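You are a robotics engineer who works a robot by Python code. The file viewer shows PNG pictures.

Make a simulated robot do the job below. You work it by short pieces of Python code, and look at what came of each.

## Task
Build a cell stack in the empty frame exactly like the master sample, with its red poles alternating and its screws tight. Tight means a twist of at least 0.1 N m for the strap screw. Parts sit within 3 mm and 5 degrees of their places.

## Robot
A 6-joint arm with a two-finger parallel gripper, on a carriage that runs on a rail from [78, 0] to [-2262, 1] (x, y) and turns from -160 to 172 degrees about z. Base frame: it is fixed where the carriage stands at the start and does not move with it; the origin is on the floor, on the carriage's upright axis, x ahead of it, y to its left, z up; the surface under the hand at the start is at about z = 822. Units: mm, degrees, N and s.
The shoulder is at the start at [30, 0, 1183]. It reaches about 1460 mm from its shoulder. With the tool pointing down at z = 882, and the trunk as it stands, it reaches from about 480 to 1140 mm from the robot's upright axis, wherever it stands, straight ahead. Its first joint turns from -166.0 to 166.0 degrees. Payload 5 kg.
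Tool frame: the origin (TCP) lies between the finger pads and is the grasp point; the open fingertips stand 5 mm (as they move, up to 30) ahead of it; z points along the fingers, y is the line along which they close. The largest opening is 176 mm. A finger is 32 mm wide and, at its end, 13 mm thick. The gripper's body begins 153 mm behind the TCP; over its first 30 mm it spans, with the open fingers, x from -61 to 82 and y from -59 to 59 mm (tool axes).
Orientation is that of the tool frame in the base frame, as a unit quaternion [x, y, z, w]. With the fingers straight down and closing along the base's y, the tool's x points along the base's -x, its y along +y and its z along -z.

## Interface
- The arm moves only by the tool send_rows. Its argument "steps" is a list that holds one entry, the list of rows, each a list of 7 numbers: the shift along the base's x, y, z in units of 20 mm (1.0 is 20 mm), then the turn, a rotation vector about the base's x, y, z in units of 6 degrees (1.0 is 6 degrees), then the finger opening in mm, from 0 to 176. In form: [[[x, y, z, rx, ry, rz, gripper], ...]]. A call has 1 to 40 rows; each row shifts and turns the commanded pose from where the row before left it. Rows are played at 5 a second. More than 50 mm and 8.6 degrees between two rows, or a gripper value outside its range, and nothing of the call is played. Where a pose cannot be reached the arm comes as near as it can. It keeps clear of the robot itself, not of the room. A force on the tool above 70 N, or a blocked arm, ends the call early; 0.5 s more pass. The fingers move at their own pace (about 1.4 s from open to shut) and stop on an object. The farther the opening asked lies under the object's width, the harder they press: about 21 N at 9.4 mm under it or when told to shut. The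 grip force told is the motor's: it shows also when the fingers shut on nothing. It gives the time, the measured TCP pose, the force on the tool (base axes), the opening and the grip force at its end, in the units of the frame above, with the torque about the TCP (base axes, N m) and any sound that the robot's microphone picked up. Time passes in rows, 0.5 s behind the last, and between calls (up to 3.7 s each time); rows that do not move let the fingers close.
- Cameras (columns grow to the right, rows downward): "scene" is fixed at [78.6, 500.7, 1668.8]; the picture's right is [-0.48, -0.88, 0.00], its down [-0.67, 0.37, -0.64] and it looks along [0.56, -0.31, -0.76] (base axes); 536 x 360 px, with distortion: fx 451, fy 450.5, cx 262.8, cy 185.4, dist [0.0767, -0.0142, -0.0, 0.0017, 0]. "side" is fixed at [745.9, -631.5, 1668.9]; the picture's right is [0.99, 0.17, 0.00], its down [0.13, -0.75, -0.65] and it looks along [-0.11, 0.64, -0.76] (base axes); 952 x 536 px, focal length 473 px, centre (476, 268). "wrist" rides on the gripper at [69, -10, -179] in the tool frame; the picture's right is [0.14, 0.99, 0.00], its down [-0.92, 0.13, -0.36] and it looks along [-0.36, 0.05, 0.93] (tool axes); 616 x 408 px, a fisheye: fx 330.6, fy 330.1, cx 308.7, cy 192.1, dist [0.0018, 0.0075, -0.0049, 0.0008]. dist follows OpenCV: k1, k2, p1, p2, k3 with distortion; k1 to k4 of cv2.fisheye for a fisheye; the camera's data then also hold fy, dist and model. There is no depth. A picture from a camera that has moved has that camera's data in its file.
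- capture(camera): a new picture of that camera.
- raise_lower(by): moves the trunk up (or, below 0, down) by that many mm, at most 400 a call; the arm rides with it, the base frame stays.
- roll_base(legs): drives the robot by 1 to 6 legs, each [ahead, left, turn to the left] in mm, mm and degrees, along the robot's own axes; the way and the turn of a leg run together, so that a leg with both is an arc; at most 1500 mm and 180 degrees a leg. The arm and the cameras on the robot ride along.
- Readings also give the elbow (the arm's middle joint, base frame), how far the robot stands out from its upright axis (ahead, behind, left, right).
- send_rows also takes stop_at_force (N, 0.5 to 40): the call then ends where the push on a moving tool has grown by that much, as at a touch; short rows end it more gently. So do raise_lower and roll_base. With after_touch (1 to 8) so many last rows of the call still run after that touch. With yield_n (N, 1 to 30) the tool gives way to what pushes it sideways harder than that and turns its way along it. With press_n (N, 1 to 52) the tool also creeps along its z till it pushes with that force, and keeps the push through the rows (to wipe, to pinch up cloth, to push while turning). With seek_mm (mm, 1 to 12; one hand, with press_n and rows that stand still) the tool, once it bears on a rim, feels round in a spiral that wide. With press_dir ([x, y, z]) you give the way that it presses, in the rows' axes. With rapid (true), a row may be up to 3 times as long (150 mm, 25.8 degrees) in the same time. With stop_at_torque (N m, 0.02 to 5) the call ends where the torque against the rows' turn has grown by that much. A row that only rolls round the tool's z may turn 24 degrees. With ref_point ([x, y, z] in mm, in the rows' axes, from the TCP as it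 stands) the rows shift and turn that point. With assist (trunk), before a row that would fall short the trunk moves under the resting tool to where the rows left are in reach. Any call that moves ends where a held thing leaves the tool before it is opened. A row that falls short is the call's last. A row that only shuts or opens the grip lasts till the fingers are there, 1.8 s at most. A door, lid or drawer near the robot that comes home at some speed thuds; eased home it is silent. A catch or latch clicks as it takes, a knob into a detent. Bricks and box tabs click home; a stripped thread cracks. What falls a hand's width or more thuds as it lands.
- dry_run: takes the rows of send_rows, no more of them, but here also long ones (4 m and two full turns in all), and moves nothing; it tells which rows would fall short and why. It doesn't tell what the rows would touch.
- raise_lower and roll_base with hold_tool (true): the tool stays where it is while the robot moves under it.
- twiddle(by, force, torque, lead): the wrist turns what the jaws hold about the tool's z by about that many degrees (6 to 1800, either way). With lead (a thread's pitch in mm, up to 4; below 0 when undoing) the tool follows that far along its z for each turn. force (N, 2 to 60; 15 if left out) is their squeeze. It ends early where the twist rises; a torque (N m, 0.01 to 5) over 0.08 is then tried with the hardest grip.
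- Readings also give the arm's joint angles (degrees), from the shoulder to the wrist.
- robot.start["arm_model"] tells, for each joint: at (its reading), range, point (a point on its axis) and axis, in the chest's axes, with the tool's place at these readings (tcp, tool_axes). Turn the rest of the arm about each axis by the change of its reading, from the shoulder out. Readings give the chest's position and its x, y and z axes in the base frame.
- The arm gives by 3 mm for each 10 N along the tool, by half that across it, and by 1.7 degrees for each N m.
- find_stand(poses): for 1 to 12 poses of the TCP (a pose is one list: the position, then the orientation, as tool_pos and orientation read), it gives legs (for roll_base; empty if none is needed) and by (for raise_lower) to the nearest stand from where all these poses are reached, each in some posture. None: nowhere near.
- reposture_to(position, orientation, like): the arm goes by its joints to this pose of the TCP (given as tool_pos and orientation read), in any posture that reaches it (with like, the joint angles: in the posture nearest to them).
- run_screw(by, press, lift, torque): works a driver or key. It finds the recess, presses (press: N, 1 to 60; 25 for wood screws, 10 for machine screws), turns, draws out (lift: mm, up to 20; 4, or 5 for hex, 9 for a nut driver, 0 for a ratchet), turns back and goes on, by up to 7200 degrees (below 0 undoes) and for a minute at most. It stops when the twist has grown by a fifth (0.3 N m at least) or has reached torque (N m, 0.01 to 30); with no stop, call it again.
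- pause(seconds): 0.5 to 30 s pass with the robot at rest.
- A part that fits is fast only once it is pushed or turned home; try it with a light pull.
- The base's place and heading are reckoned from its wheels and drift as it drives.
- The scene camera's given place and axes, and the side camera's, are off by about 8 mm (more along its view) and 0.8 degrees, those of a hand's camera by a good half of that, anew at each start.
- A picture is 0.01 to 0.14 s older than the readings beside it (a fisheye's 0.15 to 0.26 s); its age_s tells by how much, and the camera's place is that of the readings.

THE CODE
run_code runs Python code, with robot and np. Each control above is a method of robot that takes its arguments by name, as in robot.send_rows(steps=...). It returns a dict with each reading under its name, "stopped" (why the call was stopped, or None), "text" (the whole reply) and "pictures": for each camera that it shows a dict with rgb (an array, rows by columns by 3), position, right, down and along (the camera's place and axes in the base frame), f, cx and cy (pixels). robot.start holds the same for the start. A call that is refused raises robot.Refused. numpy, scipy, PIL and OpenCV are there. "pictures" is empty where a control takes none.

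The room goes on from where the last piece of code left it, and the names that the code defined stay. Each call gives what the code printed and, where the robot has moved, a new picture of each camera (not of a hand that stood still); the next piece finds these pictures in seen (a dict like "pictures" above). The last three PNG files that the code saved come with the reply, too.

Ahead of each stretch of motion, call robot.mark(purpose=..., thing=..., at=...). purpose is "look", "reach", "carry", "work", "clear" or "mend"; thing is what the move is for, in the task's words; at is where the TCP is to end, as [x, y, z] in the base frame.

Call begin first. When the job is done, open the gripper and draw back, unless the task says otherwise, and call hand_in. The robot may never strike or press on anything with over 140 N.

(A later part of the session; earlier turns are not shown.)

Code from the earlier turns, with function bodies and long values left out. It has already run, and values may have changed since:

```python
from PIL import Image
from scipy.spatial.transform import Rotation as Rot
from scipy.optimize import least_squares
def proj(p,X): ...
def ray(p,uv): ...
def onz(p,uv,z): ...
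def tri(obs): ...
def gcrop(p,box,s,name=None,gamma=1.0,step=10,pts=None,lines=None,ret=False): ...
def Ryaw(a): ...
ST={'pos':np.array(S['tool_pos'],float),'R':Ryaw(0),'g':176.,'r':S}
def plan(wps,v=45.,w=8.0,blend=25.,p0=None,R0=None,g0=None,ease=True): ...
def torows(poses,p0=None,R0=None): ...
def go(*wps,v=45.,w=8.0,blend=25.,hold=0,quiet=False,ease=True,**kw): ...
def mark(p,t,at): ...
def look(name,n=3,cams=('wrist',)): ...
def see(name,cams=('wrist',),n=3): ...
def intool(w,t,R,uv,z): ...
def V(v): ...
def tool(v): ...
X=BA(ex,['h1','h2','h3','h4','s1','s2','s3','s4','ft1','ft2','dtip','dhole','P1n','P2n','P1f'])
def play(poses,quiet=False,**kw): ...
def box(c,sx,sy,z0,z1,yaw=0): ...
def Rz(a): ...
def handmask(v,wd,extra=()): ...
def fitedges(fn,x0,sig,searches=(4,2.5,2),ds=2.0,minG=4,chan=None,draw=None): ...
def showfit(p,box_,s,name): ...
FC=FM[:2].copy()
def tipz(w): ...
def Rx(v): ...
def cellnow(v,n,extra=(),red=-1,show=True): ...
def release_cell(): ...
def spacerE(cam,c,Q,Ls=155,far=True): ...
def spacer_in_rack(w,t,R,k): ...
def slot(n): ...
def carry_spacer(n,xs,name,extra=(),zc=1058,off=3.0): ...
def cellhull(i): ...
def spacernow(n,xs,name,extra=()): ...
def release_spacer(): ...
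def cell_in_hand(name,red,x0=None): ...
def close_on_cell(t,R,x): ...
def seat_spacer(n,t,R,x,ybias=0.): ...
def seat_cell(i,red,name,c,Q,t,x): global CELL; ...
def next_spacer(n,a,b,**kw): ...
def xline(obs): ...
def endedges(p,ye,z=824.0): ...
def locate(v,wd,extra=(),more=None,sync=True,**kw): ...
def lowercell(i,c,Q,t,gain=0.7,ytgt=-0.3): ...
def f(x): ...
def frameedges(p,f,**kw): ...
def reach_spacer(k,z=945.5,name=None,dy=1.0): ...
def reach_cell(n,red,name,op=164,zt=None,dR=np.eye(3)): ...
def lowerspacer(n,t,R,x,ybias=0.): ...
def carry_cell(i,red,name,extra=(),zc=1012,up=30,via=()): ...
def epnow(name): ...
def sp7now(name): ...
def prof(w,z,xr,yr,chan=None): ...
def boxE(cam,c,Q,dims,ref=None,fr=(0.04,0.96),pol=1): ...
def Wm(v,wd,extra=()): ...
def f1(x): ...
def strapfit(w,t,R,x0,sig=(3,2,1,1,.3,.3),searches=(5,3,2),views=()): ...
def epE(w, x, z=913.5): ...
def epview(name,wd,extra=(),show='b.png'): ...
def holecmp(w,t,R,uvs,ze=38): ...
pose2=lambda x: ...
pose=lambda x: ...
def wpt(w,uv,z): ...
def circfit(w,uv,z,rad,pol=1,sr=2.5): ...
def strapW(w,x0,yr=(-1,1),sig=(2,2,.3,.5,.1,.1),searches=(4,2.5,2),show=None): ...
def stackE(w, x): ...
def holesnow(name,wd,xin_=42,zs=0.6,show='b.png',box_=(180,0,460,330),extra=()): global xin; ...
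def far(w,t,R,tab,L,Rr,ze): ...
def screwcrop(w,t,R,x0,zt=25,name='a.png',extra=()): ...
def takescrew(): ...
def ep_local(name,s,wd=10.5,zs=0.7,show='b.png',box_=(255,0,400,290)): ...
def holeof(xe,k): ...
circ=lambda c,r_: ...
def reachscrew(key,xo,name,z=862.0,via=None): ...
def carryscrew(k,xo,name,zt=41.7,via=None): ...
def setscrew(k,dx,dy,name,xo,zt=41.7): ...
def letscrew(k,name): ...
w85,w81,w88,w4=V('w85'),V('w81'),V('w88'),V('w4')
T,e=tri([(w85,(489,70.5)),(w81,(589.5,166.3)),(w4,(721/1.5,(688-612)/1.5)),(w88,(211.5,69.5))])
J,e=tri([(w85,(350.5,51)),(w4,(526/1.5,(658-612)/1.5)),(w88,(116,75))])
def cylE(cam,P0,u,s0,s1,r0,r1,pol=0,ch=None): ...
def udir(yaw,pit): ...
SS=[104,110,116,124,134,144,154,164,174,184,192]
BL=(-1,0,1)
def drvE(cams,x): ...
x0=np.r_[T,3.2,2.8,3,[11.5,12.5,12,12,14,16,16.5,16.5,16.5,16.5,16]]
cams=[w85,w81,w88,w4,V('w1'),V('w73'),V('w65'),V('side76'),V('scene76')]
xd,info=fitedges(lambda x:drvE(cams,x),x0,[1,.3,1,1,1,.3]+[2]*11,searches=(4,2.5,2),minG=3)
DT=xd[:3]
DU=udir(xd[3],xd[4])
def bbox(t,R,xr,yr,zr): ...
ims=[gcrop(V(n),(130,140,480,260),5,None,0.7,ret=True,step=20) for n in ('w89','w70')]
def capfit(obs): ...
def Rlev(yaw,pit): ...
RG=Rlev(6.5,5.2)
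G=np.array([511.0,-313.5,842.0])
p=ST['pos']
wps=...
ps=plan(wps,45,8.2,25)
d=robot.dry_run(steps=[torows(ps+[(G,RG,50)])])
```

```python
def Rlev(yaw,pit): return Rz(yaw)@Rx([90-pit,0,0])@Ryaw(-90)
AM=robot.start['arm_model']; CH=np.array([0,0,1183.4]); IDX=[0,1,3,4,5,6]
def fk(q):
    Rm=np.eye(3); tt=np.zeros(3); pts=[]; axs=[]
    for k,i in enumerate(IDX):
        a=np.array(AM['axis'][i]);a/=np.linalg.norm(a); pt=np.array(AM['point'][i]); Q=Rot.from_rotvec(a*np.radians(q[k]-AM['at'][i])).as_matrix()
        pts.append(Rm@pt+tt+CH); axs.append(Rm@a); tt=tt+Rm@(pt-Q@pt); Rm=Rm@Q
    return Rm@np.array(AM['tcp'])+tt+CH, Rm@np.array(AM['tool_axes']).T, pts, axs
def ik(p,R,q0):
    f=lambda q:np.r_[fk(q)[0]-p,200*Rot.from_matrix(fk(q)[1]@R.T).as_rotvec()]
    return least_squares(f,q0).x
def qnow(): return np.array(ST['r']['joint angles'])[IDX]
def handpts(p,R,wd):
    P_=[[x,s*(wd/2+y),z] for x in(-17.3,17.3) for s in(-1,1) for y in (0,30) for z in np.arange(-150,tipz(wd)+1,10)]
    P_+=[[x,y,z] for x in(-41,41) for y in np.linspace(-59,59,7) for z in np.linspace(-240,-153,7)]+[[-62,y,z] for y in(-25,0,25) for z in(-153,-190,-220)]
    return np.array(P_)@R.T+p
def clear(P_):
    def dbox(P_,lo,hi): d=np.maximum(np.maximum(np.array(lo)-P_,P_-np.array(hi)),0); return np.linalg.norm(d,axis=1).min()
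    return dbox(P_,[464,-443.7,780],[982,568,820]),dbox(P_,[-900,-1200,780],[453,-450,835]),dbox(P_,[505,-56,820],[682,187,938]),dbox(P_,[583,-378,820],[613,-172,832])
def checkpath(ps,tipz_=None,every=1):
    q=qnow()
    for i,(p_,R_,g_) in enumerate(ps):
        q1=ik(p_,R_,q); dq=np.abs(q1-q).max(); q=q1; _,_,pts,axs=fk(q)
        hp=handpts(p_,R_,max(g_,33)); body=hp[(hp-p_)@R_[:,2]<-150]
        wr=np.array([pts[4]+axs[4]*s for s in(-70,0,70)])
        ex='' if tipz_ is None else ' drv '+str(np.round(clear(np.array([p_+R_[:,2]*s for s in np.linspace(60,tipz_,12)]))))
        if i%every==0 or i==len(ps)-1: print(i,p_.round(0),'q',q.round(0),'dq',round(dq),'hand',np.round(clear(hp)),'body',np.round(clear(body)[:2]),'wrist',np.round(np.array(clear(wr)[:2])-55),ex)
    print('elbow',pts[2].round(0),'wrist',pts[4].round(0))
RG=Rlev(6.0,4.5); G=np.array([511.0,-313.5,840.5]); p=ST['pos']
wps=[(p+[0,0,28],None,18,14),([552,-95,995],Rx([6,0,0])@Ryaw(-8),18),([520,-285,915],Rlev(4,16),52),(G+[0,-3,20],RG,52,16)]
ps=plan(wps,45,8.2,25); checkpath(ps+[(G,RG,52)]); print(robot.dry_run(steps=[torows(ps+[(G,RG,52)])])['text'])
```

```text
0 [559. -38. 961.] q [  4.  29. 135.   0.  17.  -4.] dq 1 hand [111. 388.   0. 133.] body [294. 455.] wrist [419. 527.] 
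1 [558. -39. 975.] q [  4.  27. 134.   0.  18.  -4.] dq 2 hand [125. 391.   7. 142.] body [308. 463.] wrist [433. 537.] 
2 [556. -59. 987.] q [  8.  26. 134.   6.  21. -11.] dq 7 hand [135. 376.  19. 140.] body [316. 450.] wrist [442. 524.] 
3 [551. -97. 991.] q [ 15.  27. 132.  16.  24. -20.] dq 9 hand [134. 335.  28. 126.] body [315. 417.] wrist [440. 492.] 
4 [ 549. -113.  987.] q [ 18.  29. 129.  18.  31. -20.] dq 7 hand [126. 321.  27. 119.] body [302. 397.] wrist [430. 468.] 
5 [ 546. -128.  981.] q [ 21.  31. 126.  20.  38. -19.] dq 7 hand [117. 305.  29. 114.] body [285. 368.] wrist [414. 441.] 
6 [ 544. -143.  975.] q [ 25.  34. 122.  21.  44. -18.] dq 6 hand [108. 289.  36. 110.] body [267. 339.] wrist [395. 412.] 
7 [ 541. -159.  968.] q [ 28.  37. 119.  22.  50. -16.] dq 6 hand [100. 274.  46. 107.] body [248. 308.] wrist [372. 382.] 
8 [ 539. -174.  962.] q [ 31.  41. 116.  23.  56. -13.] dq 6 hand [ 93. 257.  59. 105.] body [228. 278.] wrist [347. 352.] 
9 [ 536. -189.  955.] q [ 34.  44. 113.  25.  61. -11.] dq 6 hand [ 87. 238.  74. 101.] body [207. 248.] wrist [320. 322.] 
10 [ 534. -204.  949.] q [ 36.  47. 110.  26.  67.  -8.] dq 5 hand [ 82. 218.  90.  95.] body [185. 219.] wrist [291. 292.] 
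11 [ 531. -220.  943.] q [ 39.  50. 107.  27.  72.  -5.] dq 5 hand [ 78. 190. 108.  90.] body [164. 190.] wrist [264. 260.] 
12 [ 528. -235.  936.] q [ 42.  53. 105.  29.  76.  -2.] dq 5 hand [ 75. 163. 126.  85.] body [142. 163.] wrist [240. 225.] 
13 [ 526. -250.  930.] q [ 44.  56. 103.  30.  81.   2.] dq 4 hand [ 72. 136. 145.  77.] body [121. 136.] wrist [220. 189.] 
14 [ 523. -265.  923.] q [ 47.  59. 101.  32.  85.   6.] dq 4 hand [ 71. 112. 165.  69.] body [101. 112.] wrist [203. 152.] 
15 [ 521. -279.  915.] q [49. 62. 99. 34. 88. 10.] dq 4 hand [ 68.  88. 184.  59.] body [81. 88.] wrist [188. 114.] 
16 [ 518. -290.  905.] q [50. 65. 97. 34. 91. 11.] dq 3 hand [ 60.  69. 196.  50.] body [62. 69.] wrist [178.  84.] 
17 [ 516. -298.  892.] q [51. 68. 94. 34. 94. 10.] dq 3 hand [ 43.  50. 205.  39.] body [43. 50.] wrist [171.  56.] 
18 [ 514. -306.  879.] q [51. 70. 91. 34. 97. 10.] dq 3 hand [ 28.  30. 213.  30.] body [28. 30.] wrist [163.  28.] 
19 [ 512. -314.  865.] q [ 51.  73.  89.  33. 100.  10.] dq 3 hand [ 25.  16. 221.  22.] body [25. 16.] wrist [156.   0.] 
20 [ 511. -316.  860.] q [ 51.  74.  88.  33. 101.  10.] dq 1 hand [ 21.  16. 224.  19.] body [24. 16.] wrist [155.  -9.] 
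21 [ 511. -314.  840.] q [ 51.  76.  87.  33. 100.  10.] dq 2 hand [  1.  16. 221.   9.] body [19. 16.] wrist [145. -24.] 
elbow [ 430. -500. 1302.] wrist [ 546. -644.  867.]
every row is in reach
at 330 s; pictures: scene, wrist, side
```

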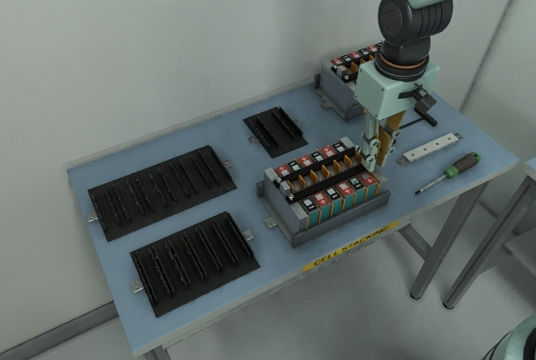

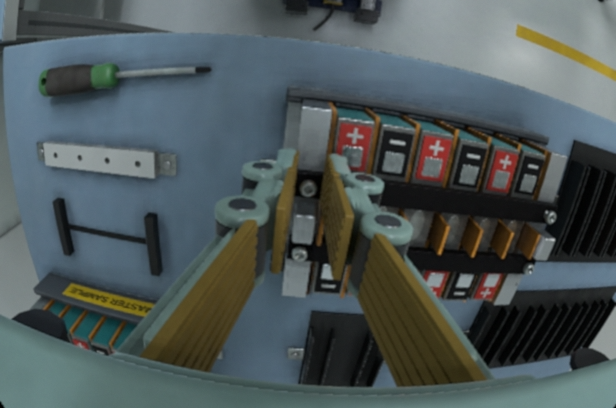

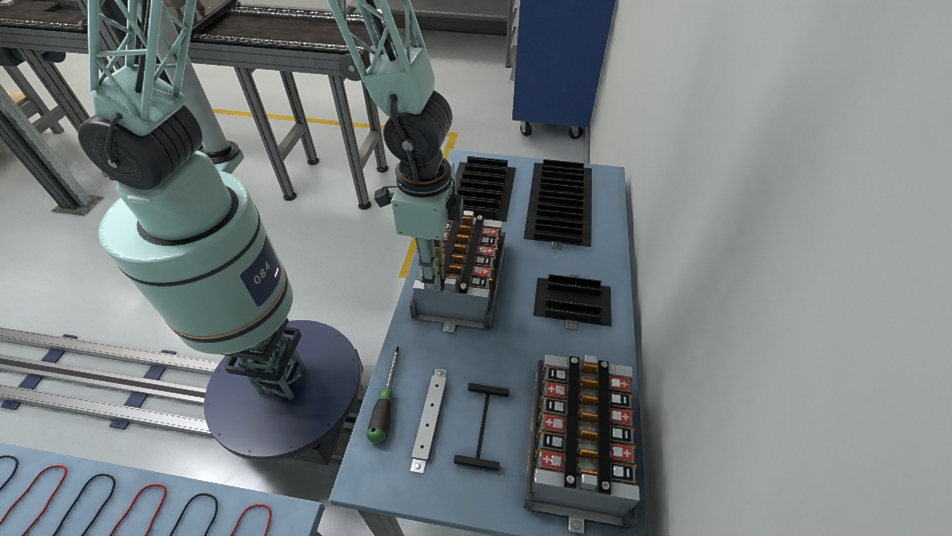

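```python
print('room corner',onz(w81,(137,207),0).round(0))
mark('reach','screwdriver',G)
wps=[(p+[0,0,28],None,18,14),([552,-95,995],Rx([6,0,0])@Ryaw(-8),18),([520,-287,917],Rlev(4,16),47),(G+[0,-2,21],RG,47,14)]
go(*wps,v=45,w=8.2,blend=25,hold=3)
w,t,R=see('w90',('wrist','scene','side')); print(ST['r']['joint angles'],ST['r']['chest position'])
w['mask']=handmask('w90',47)
gcrop(w,(230,40,400,330),4,'a.png',0.6,step=20)
```

```text
room corner [1020. -993.    0.]
 t 334.7 pos [ 510.5 -316.1  862.7] err [-0.5 -0.6  1.2] rerr [-0.1   0.12  0.07] F [-0.3, -0.1, 0.0] T [0.0, -0.04, 0.0] w 46.7 gf 0.2 stop None {}
w90 tool [ 510.93 -315.89  862.42] cmd [ 511.  -315.5  861.5] d [-0.07 -0.39  0.92] rerr [0.01 0.14 0.18]
[51.4, 73.8, 0.0, 87.9, 33.1, 100.8, 10.0] [-0.3, -0.9, 1183.4]
at 335 s; pictures: scene, wrist, side, a.png
```

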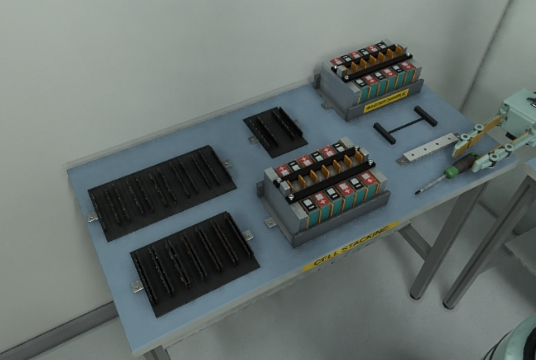

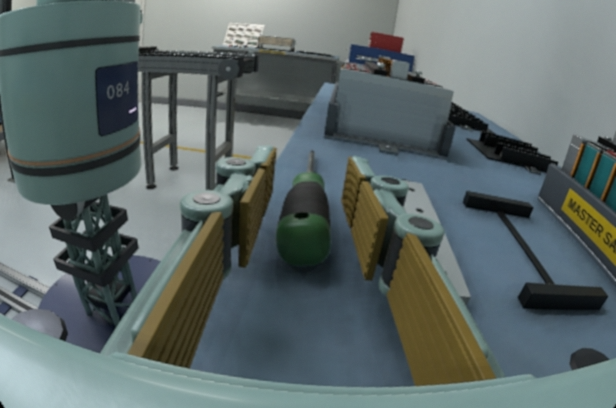

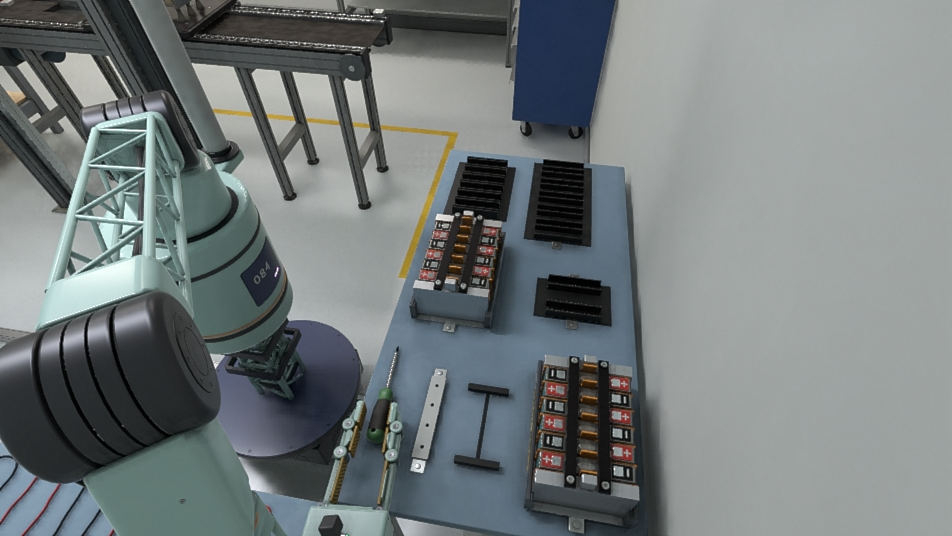

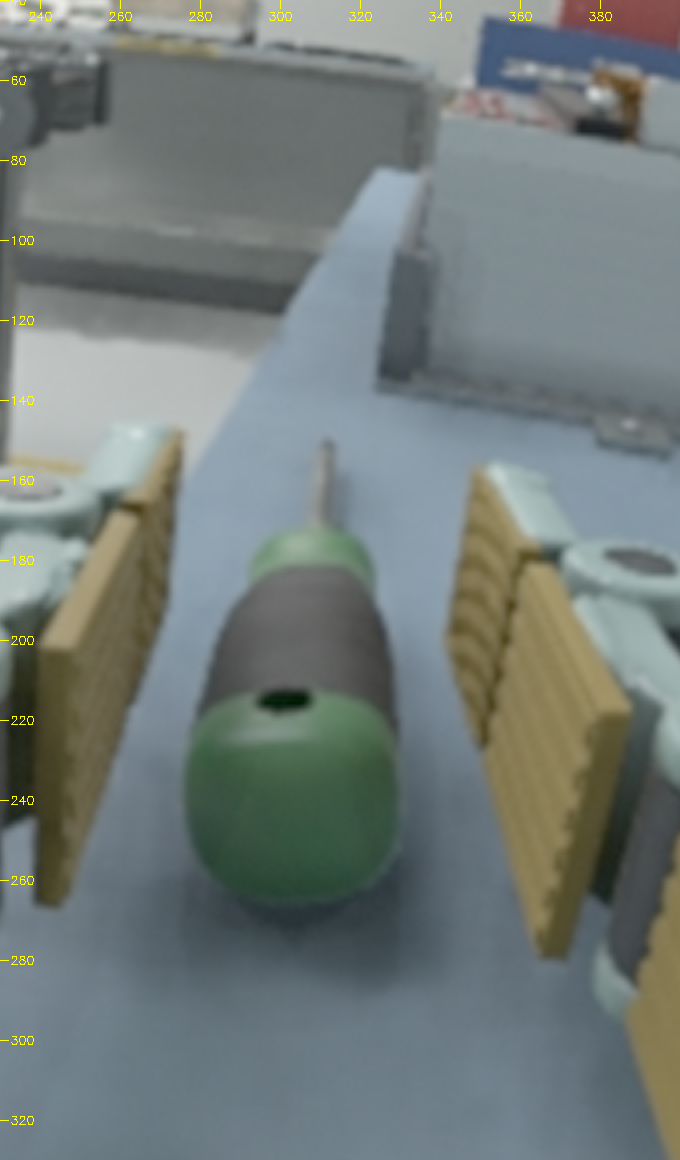

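```python
w['mask']=None
T,e=tri([(w,(311.8,150.3)),(w85,(489,70.5)),(w81,(589.5,166.3)),(w4,(721/1.5,(688-612)/1.5))]); print('tip',T.round(2),e,(R.T@(T-t)).round(2))
Hh,e=tri([(w,(301.3,214.6)),(w85,(202.3,40.7)),(w81,(410.8,150.5))]); print('hole',Hh.round(2),e,(R.T@(Hh-t)).round(2))
print('h1',proj(w,X['h1']).round(1),'ft1',X['ft1'].round(1),proj(w,X['ft1']).round(1))
L=box(np.array([698,-205.0]),78.8,10.5,820,833.5)+box(np.array([698,-344.4]),78.8,10.5,820,833.5)+[np.array([[464.3,y_,820] for y_ in np.linspace(-300,568,30)])]+box(FC+[0,-103.5],156,20,823.5,913)
gcrop(w,(260,50,616,320),4.5,'a.png',0.6,step=20,lines=L,pts=[X['h1'],X['ft1']])
gcrop(V('side90'),(290,380,440,536),7,'b.png',0.6,step=20,lines=bbox(t,R,(-41,41),(-59,59),(-153,-240)))
gcrop(V('scene90'),(400,70,536,210),8,'c.png',0.6,step=20,lines=bbox(t,R,(-41,41),(-59,59),(-153,-240)))
```

```text
tip [ 497.93 -140.08  827.14] [array([0.4, 0.8]), array([0.6, 0. ]), array([0.9, 0.8]), array([-0.9, -1.4])] [-21.41   6.08 178.4 ]
hole [ 508.98 -328.45  852.52] [array([0.1, 0.9]), array([-0.5, -0.9]), array([0.8, 0.9])] [-10.84  -3.27 -11.47]
h1 [412.  190.7] ft1 [581.6 -85.  824.2] [381.3 150.7]
at 335 s; pictures: a.png, b.png, c.png
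```

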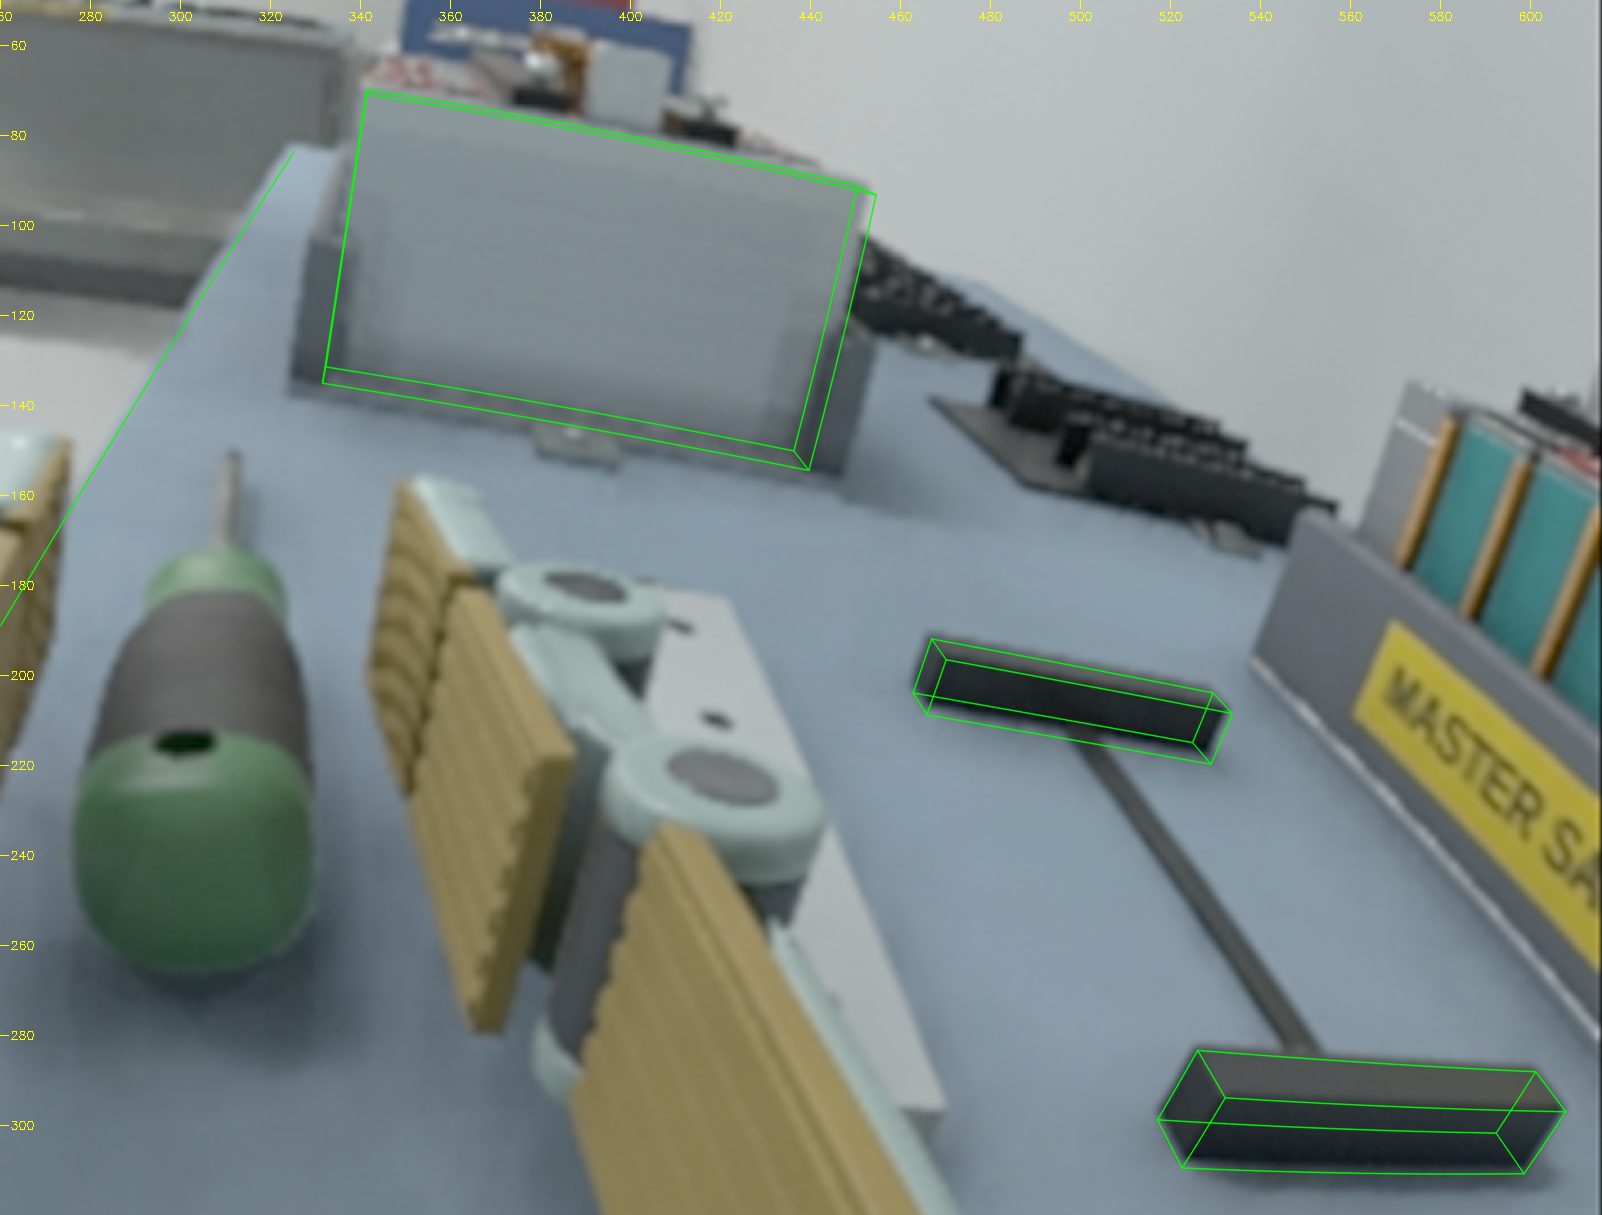

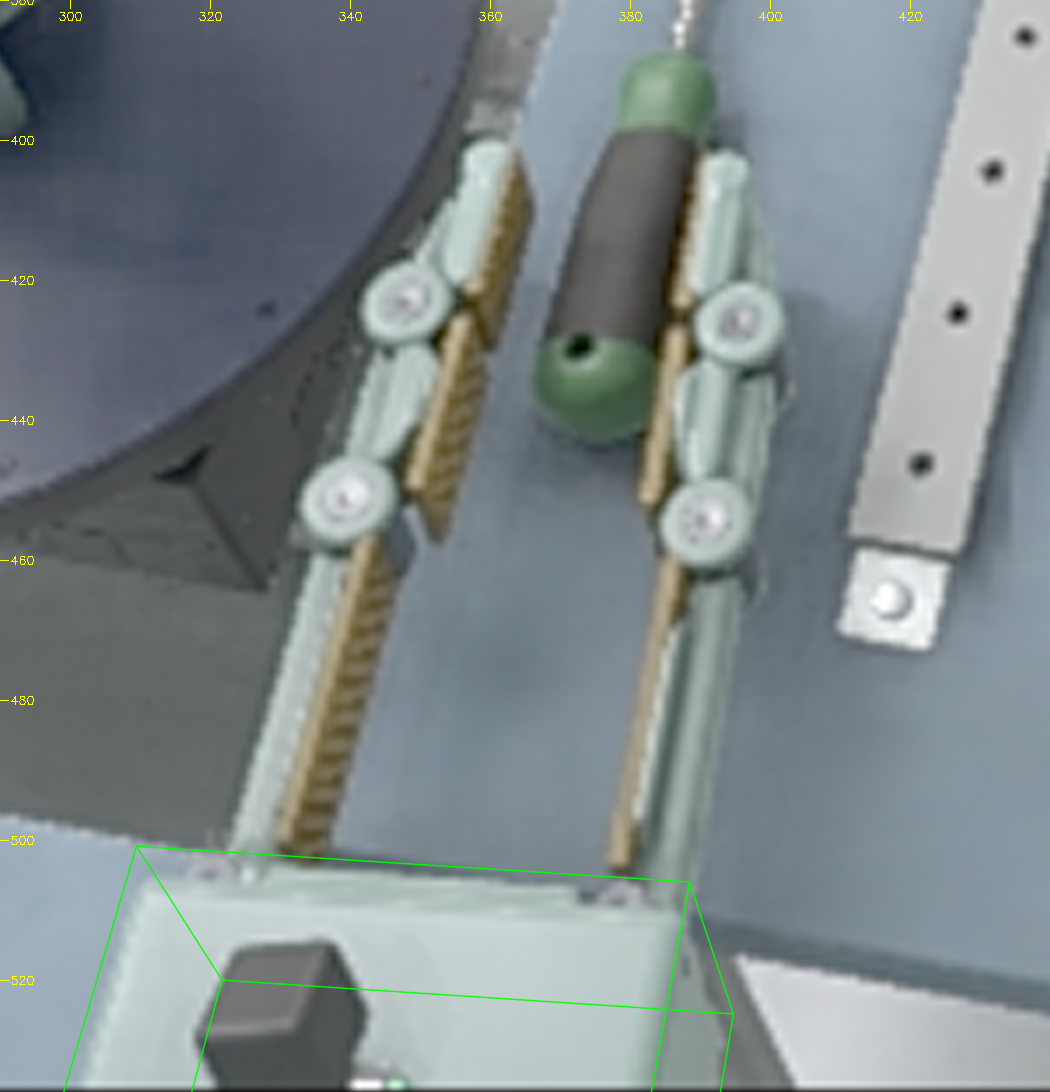

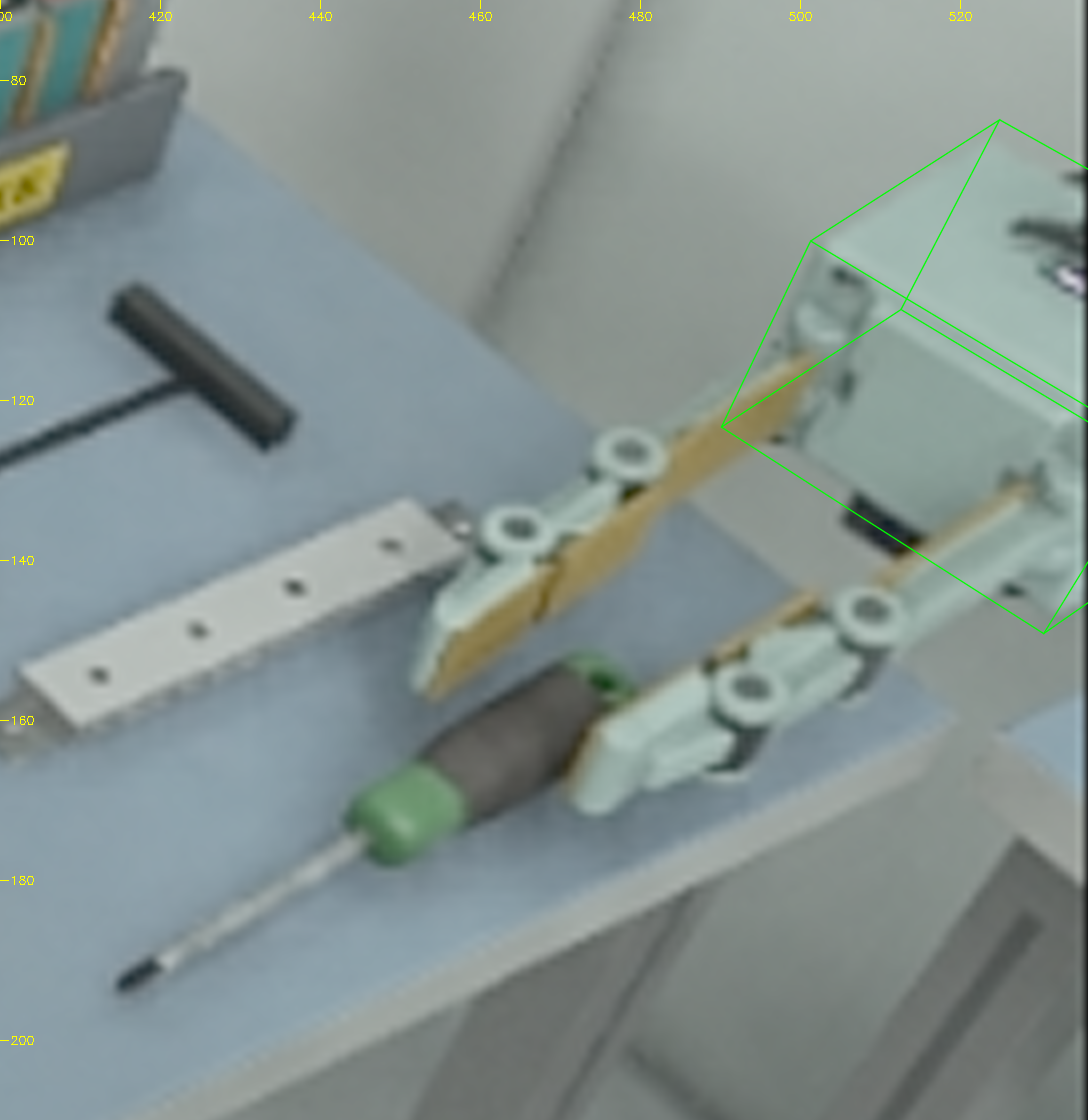

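```python
p=ST['pos']+[-0.3,1.5,0]
r=go((p+[0,0,-17],None,None,5),(p+[0,0,-21.7],None,None,2.4),blend=0.5,ease=False,hold=2,stop_at_force=4)
w,t,R=see('w91',('wrist','scene','side'))
gcrop(w,(250,110,380,260),7,'a.png',0.6,step=10,lines=[np.array([t+R@[0,0,z] for z in np.linspace(-30,177.5,20)])],pts=[t+R@[0,0,177.5]])
```

```text
t 336.5 pos [ 508.6 -315.2  841. ] err [-2.1 -1.2  1.2] rerr [-0.1   0.12  0.07] F [-0.4, -0.6, 0.0] T [-0.01, 0.0, 0.0] w 46.7 gf 0.0 stop None {}
w91 tool [ 508.74 -315.84  840.26] cmd [ 510.7 -314.   839.8] d [-1.96 -1.84  0.46] rerr [-0.1  -0.01  0.08]
Traceback (most recent call last):
  File "code137", line 4, in <module>
    gcrop(w,(250,110,380,260),7,'a.png',0.6,step=10,lines=[np.array([t+R@[0,0,z] for z in np.linspace(-30,177.5,20)])],pts=[t+R@[0,0,177.5]])
    ~~~~~^^^^^^^^^^^^^^^^^^^^^^^^^^^^^^^^^^^^^^^^^^^^^^^^^^^^^^^^^^^^^^^^^^^^^^^^^^^^^^^^^^^^^^^^^^^^^^^^^^^^^^^^^^^^^^^^^^^^^^^^^^^^^^^^^^^^
  File "code3", line 71, in gcrop
    for q in np.asarray(pts).reshape(-1,2):
             ~~~~~~~~~~~~~~~~~~~~~~~^^^^^^
ValueError: cannot reshape array of size 3 into shape (2)
at 337 s; pictures: scene, wrist, side
```

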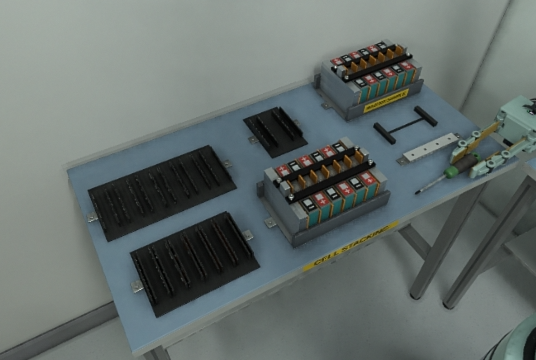

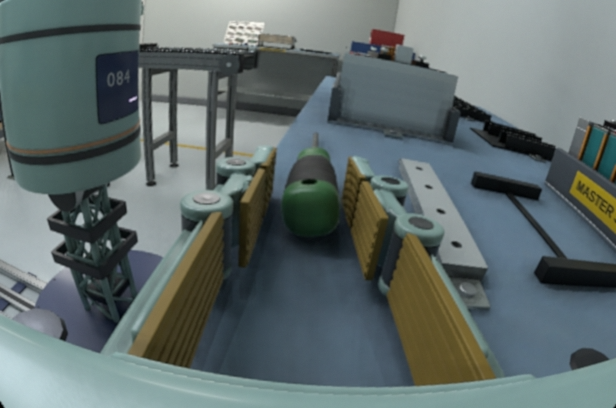

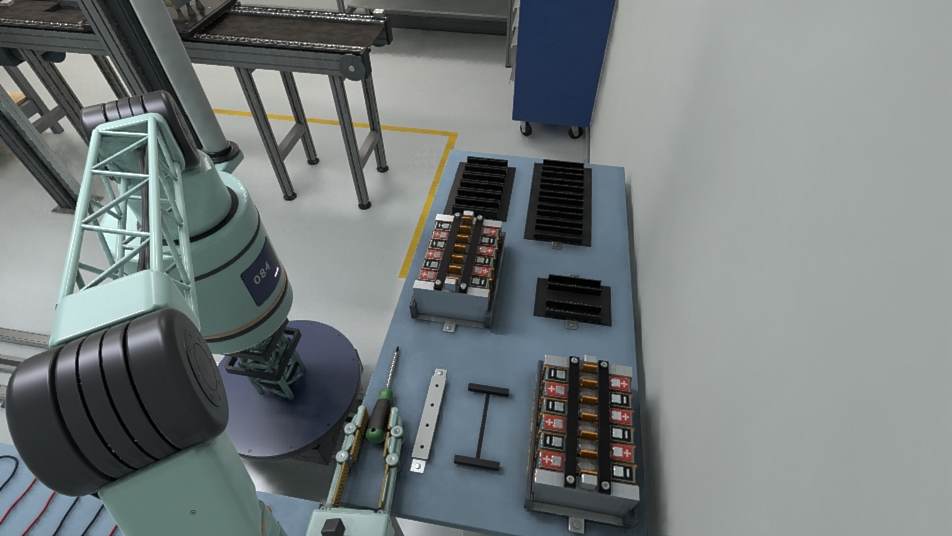

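```python
GPOSE=(ST['pos'].copy(),ST['R'].copy(),t.copy(),R.copy(),np.array(ST['r']['tool_pos']))
print('tip before',intool(w,t,R,(315.8,132.3),177.5).round(2))
play([(ST['pos'],ST['R'],g_) for g_ in (39,32,0,0)])
w,t,R=see('w92',('wrist','scene','side'))
ax=[np.array([t+R@[0,0,z] for z in np.linspace(-30,177.5,20)])]
Image.fromarray(np.hstack([gcrop(w,(260,115,360,250),8,None,0.6,step=10,ret=True),gcrop(w,(260,115,360,250),8,None,0.6,step=10,ret=True,lines=ax)])).save('a.png')
gcrop(V('side92'),(330,335,430,475),8,'b.png',0.6,step=20,lines=ax)
gcrop(V('scene92'),(405,120,515,205),10,'c.png',0.6,step=20,lines=ax)
```

```text
tip before [  0.45   7.17 177.5 ]
 t 338.3 pos [ 508.6 -315.1  841. ] err [-2.1 -1.1  1.2] rerr [-0.21  0.11 -0.04] F [-0.3, -0.5, -0.2] T [-0.01, 0.01, 0.05] w 34.4 gf 19.8 stop None {}
w92 tool [ 508.8  -315.76  840.2 ] cmd [ 510.7 -314.   839.8] d [-1.9  -1.76  0.4 ] rerr [-0.12  0.01  0.05]
at 338 s; pictures: scene, wrist, side, a.png, b.png, c.png
```

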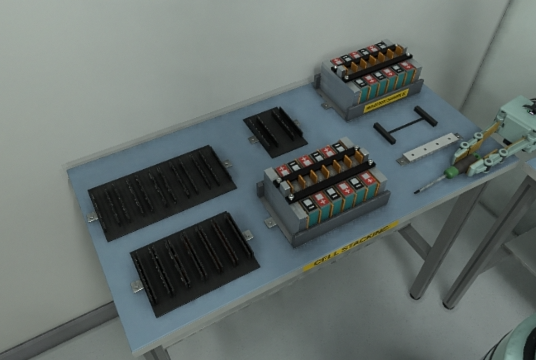

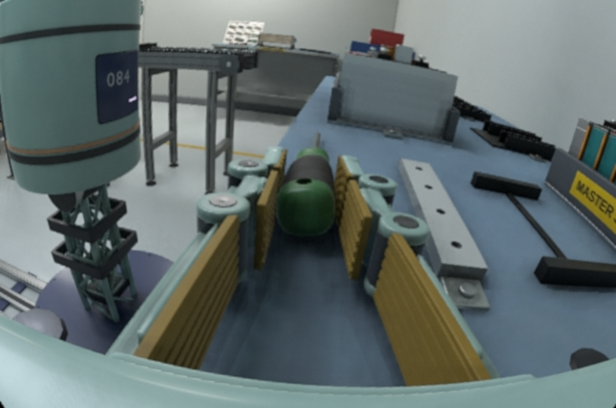

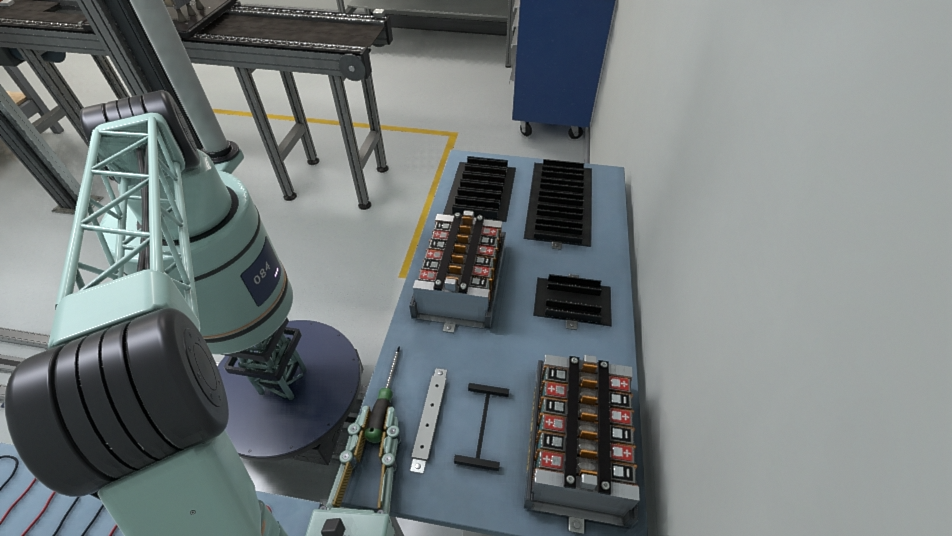

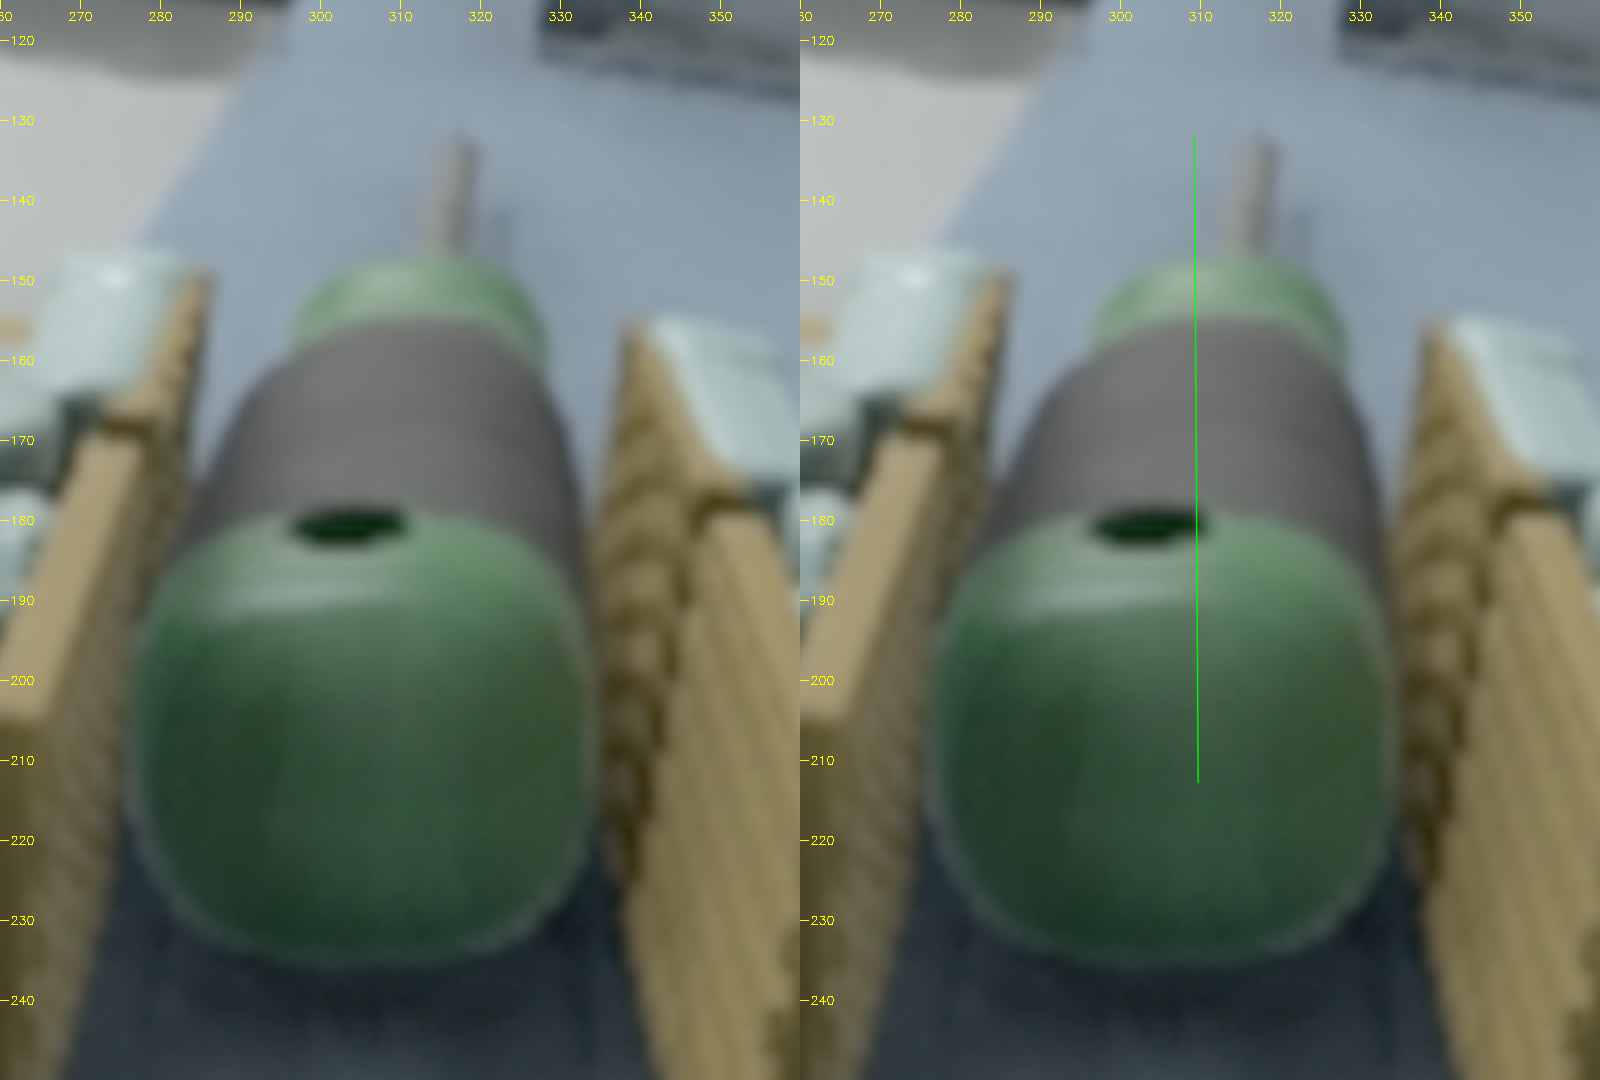

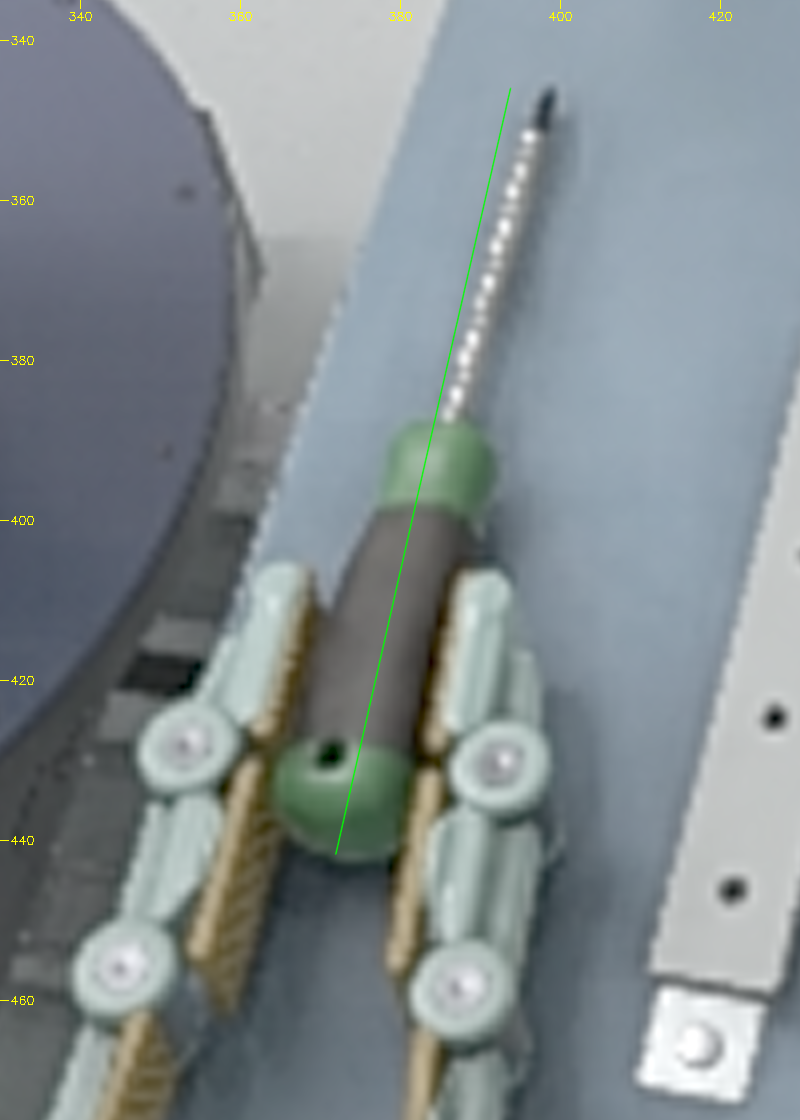

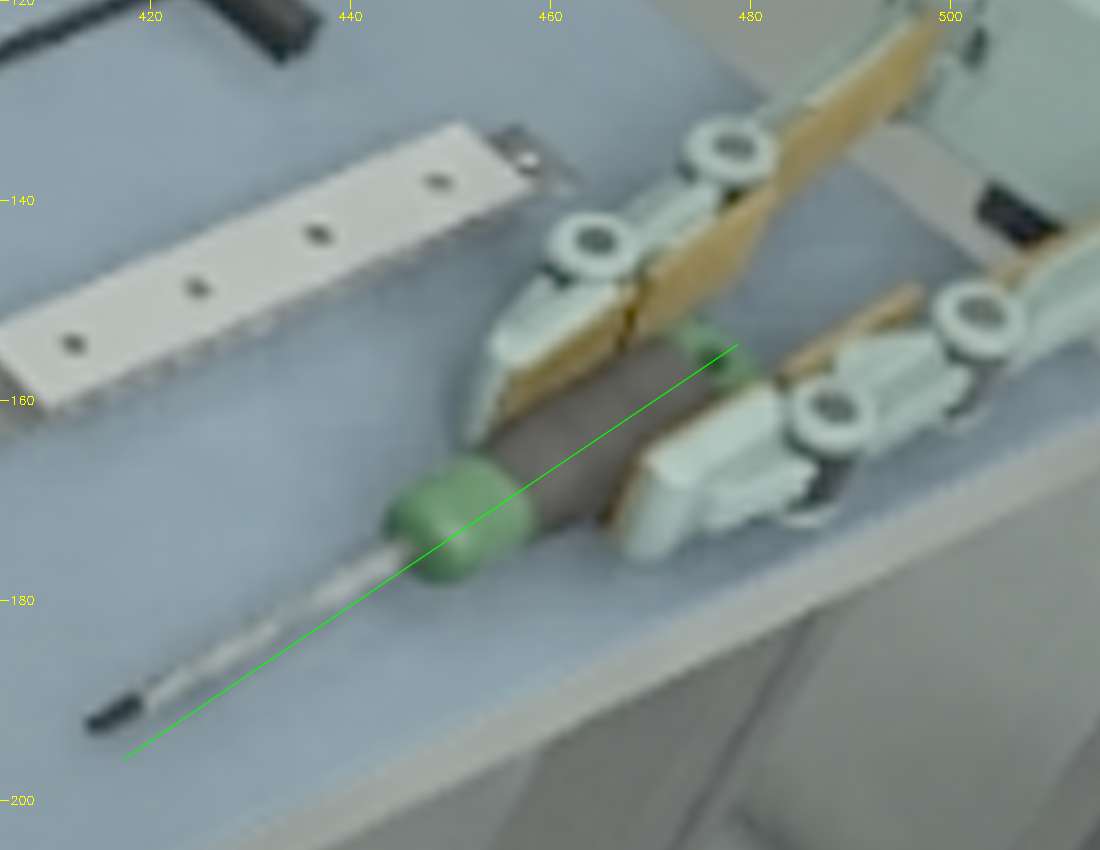

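```python
def handlefit(w,t,R,x0,wd=None,show='a.png',views=()):
    # x: tip(x,y,z) and axis offset (x,y) at the rear (tool z=-12)
    def fn(x):
        P0=t+R@x[:3]; u=P0-(t+R@[x[3],x[4],-12]); u/=np.linalg.norm(u); E=[]
        E+=cylE(w,P0,u,6,55,3,3,1,BL)
        E+=cylE(w,P0,u,106,112,13+x[5],13.2+x[5],1,BL)
        E+=cylE(w,P0,u,146,160,15.7+x[5],16.1+x[5],1,BL)
        for cm in views:
            E+=cylE(cm,P0,u,4,11,2.9,2.9,1)+cylE(cm,P0,u,20,90,3.1,3.1,1,BL)+cylE(cm,P0,u,106,124,13,12.4,1,BL)
        return E
    x,info=fitedges(fn,np.r_[x0,0],[.3,3,.3,.3,3,1],searches=(3,2,2),ds=1,minG=2)
    if show: showfit(w,(260,115,360,250),8,show)
    print('driver in tool',x.round(2),info); return x
w['mask']=None
xh=handlefit(w,t,R,[0,9,178,-4,-1.5],show='c.png')
mark('mend','screwdriver',ST['pos']+[7,0,0])
p=ST['pos']; play([(p+[2.5,0,0.7],ST['R'],0),(p+[6.5,0,0.7],ST['R'],0),(p+[8,0,0],ST['R'],0),(p+[8,0,0],ST['R'],0),(p+[8,0,0],ST['R'],43),(p+[8,0,0],ST['R'],43)])
w,t,R=see('w93',('wrist','scene','side')); w['mask']=None
xh=handlefit(w,t,R,[0,9,178,-4,-1.5])
```

```text
driver in tool [ -0.02   8.93 178.    -4.01  -1.95   0.38] [(11, 0.17), (11, -0.25), (2, 0.01), (2, 0.23), (0, None), (1, -0.43)]
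 t 339.8 pos [ 517.  -315.6  840.1] err [-1.7 -1.6  0.3] rerr [ 0.14 -0.1   0.08] F [0.7, -0.3, 0.2] T [0.0, -0.04, 0.01] w 42.9 gf 0.1 stop None {}
w93 tool [ 517.41 -315.24  840.48] cmd [ 518.7 -314.   839.8] d [-1.29 -1.24  0.68] rerr [ 0.18 -0.23  0.19]
driver in tool [ -0.05   6.66 178.    -3.98  -1.66   0.67] [(11, 0.3), (11, -0.27), (2, -0.1), (2, -0.26), (7, 0.0), (7, 0.02)]
at 340 s; pictures: scene, wrist, side, c.png, a.png
```

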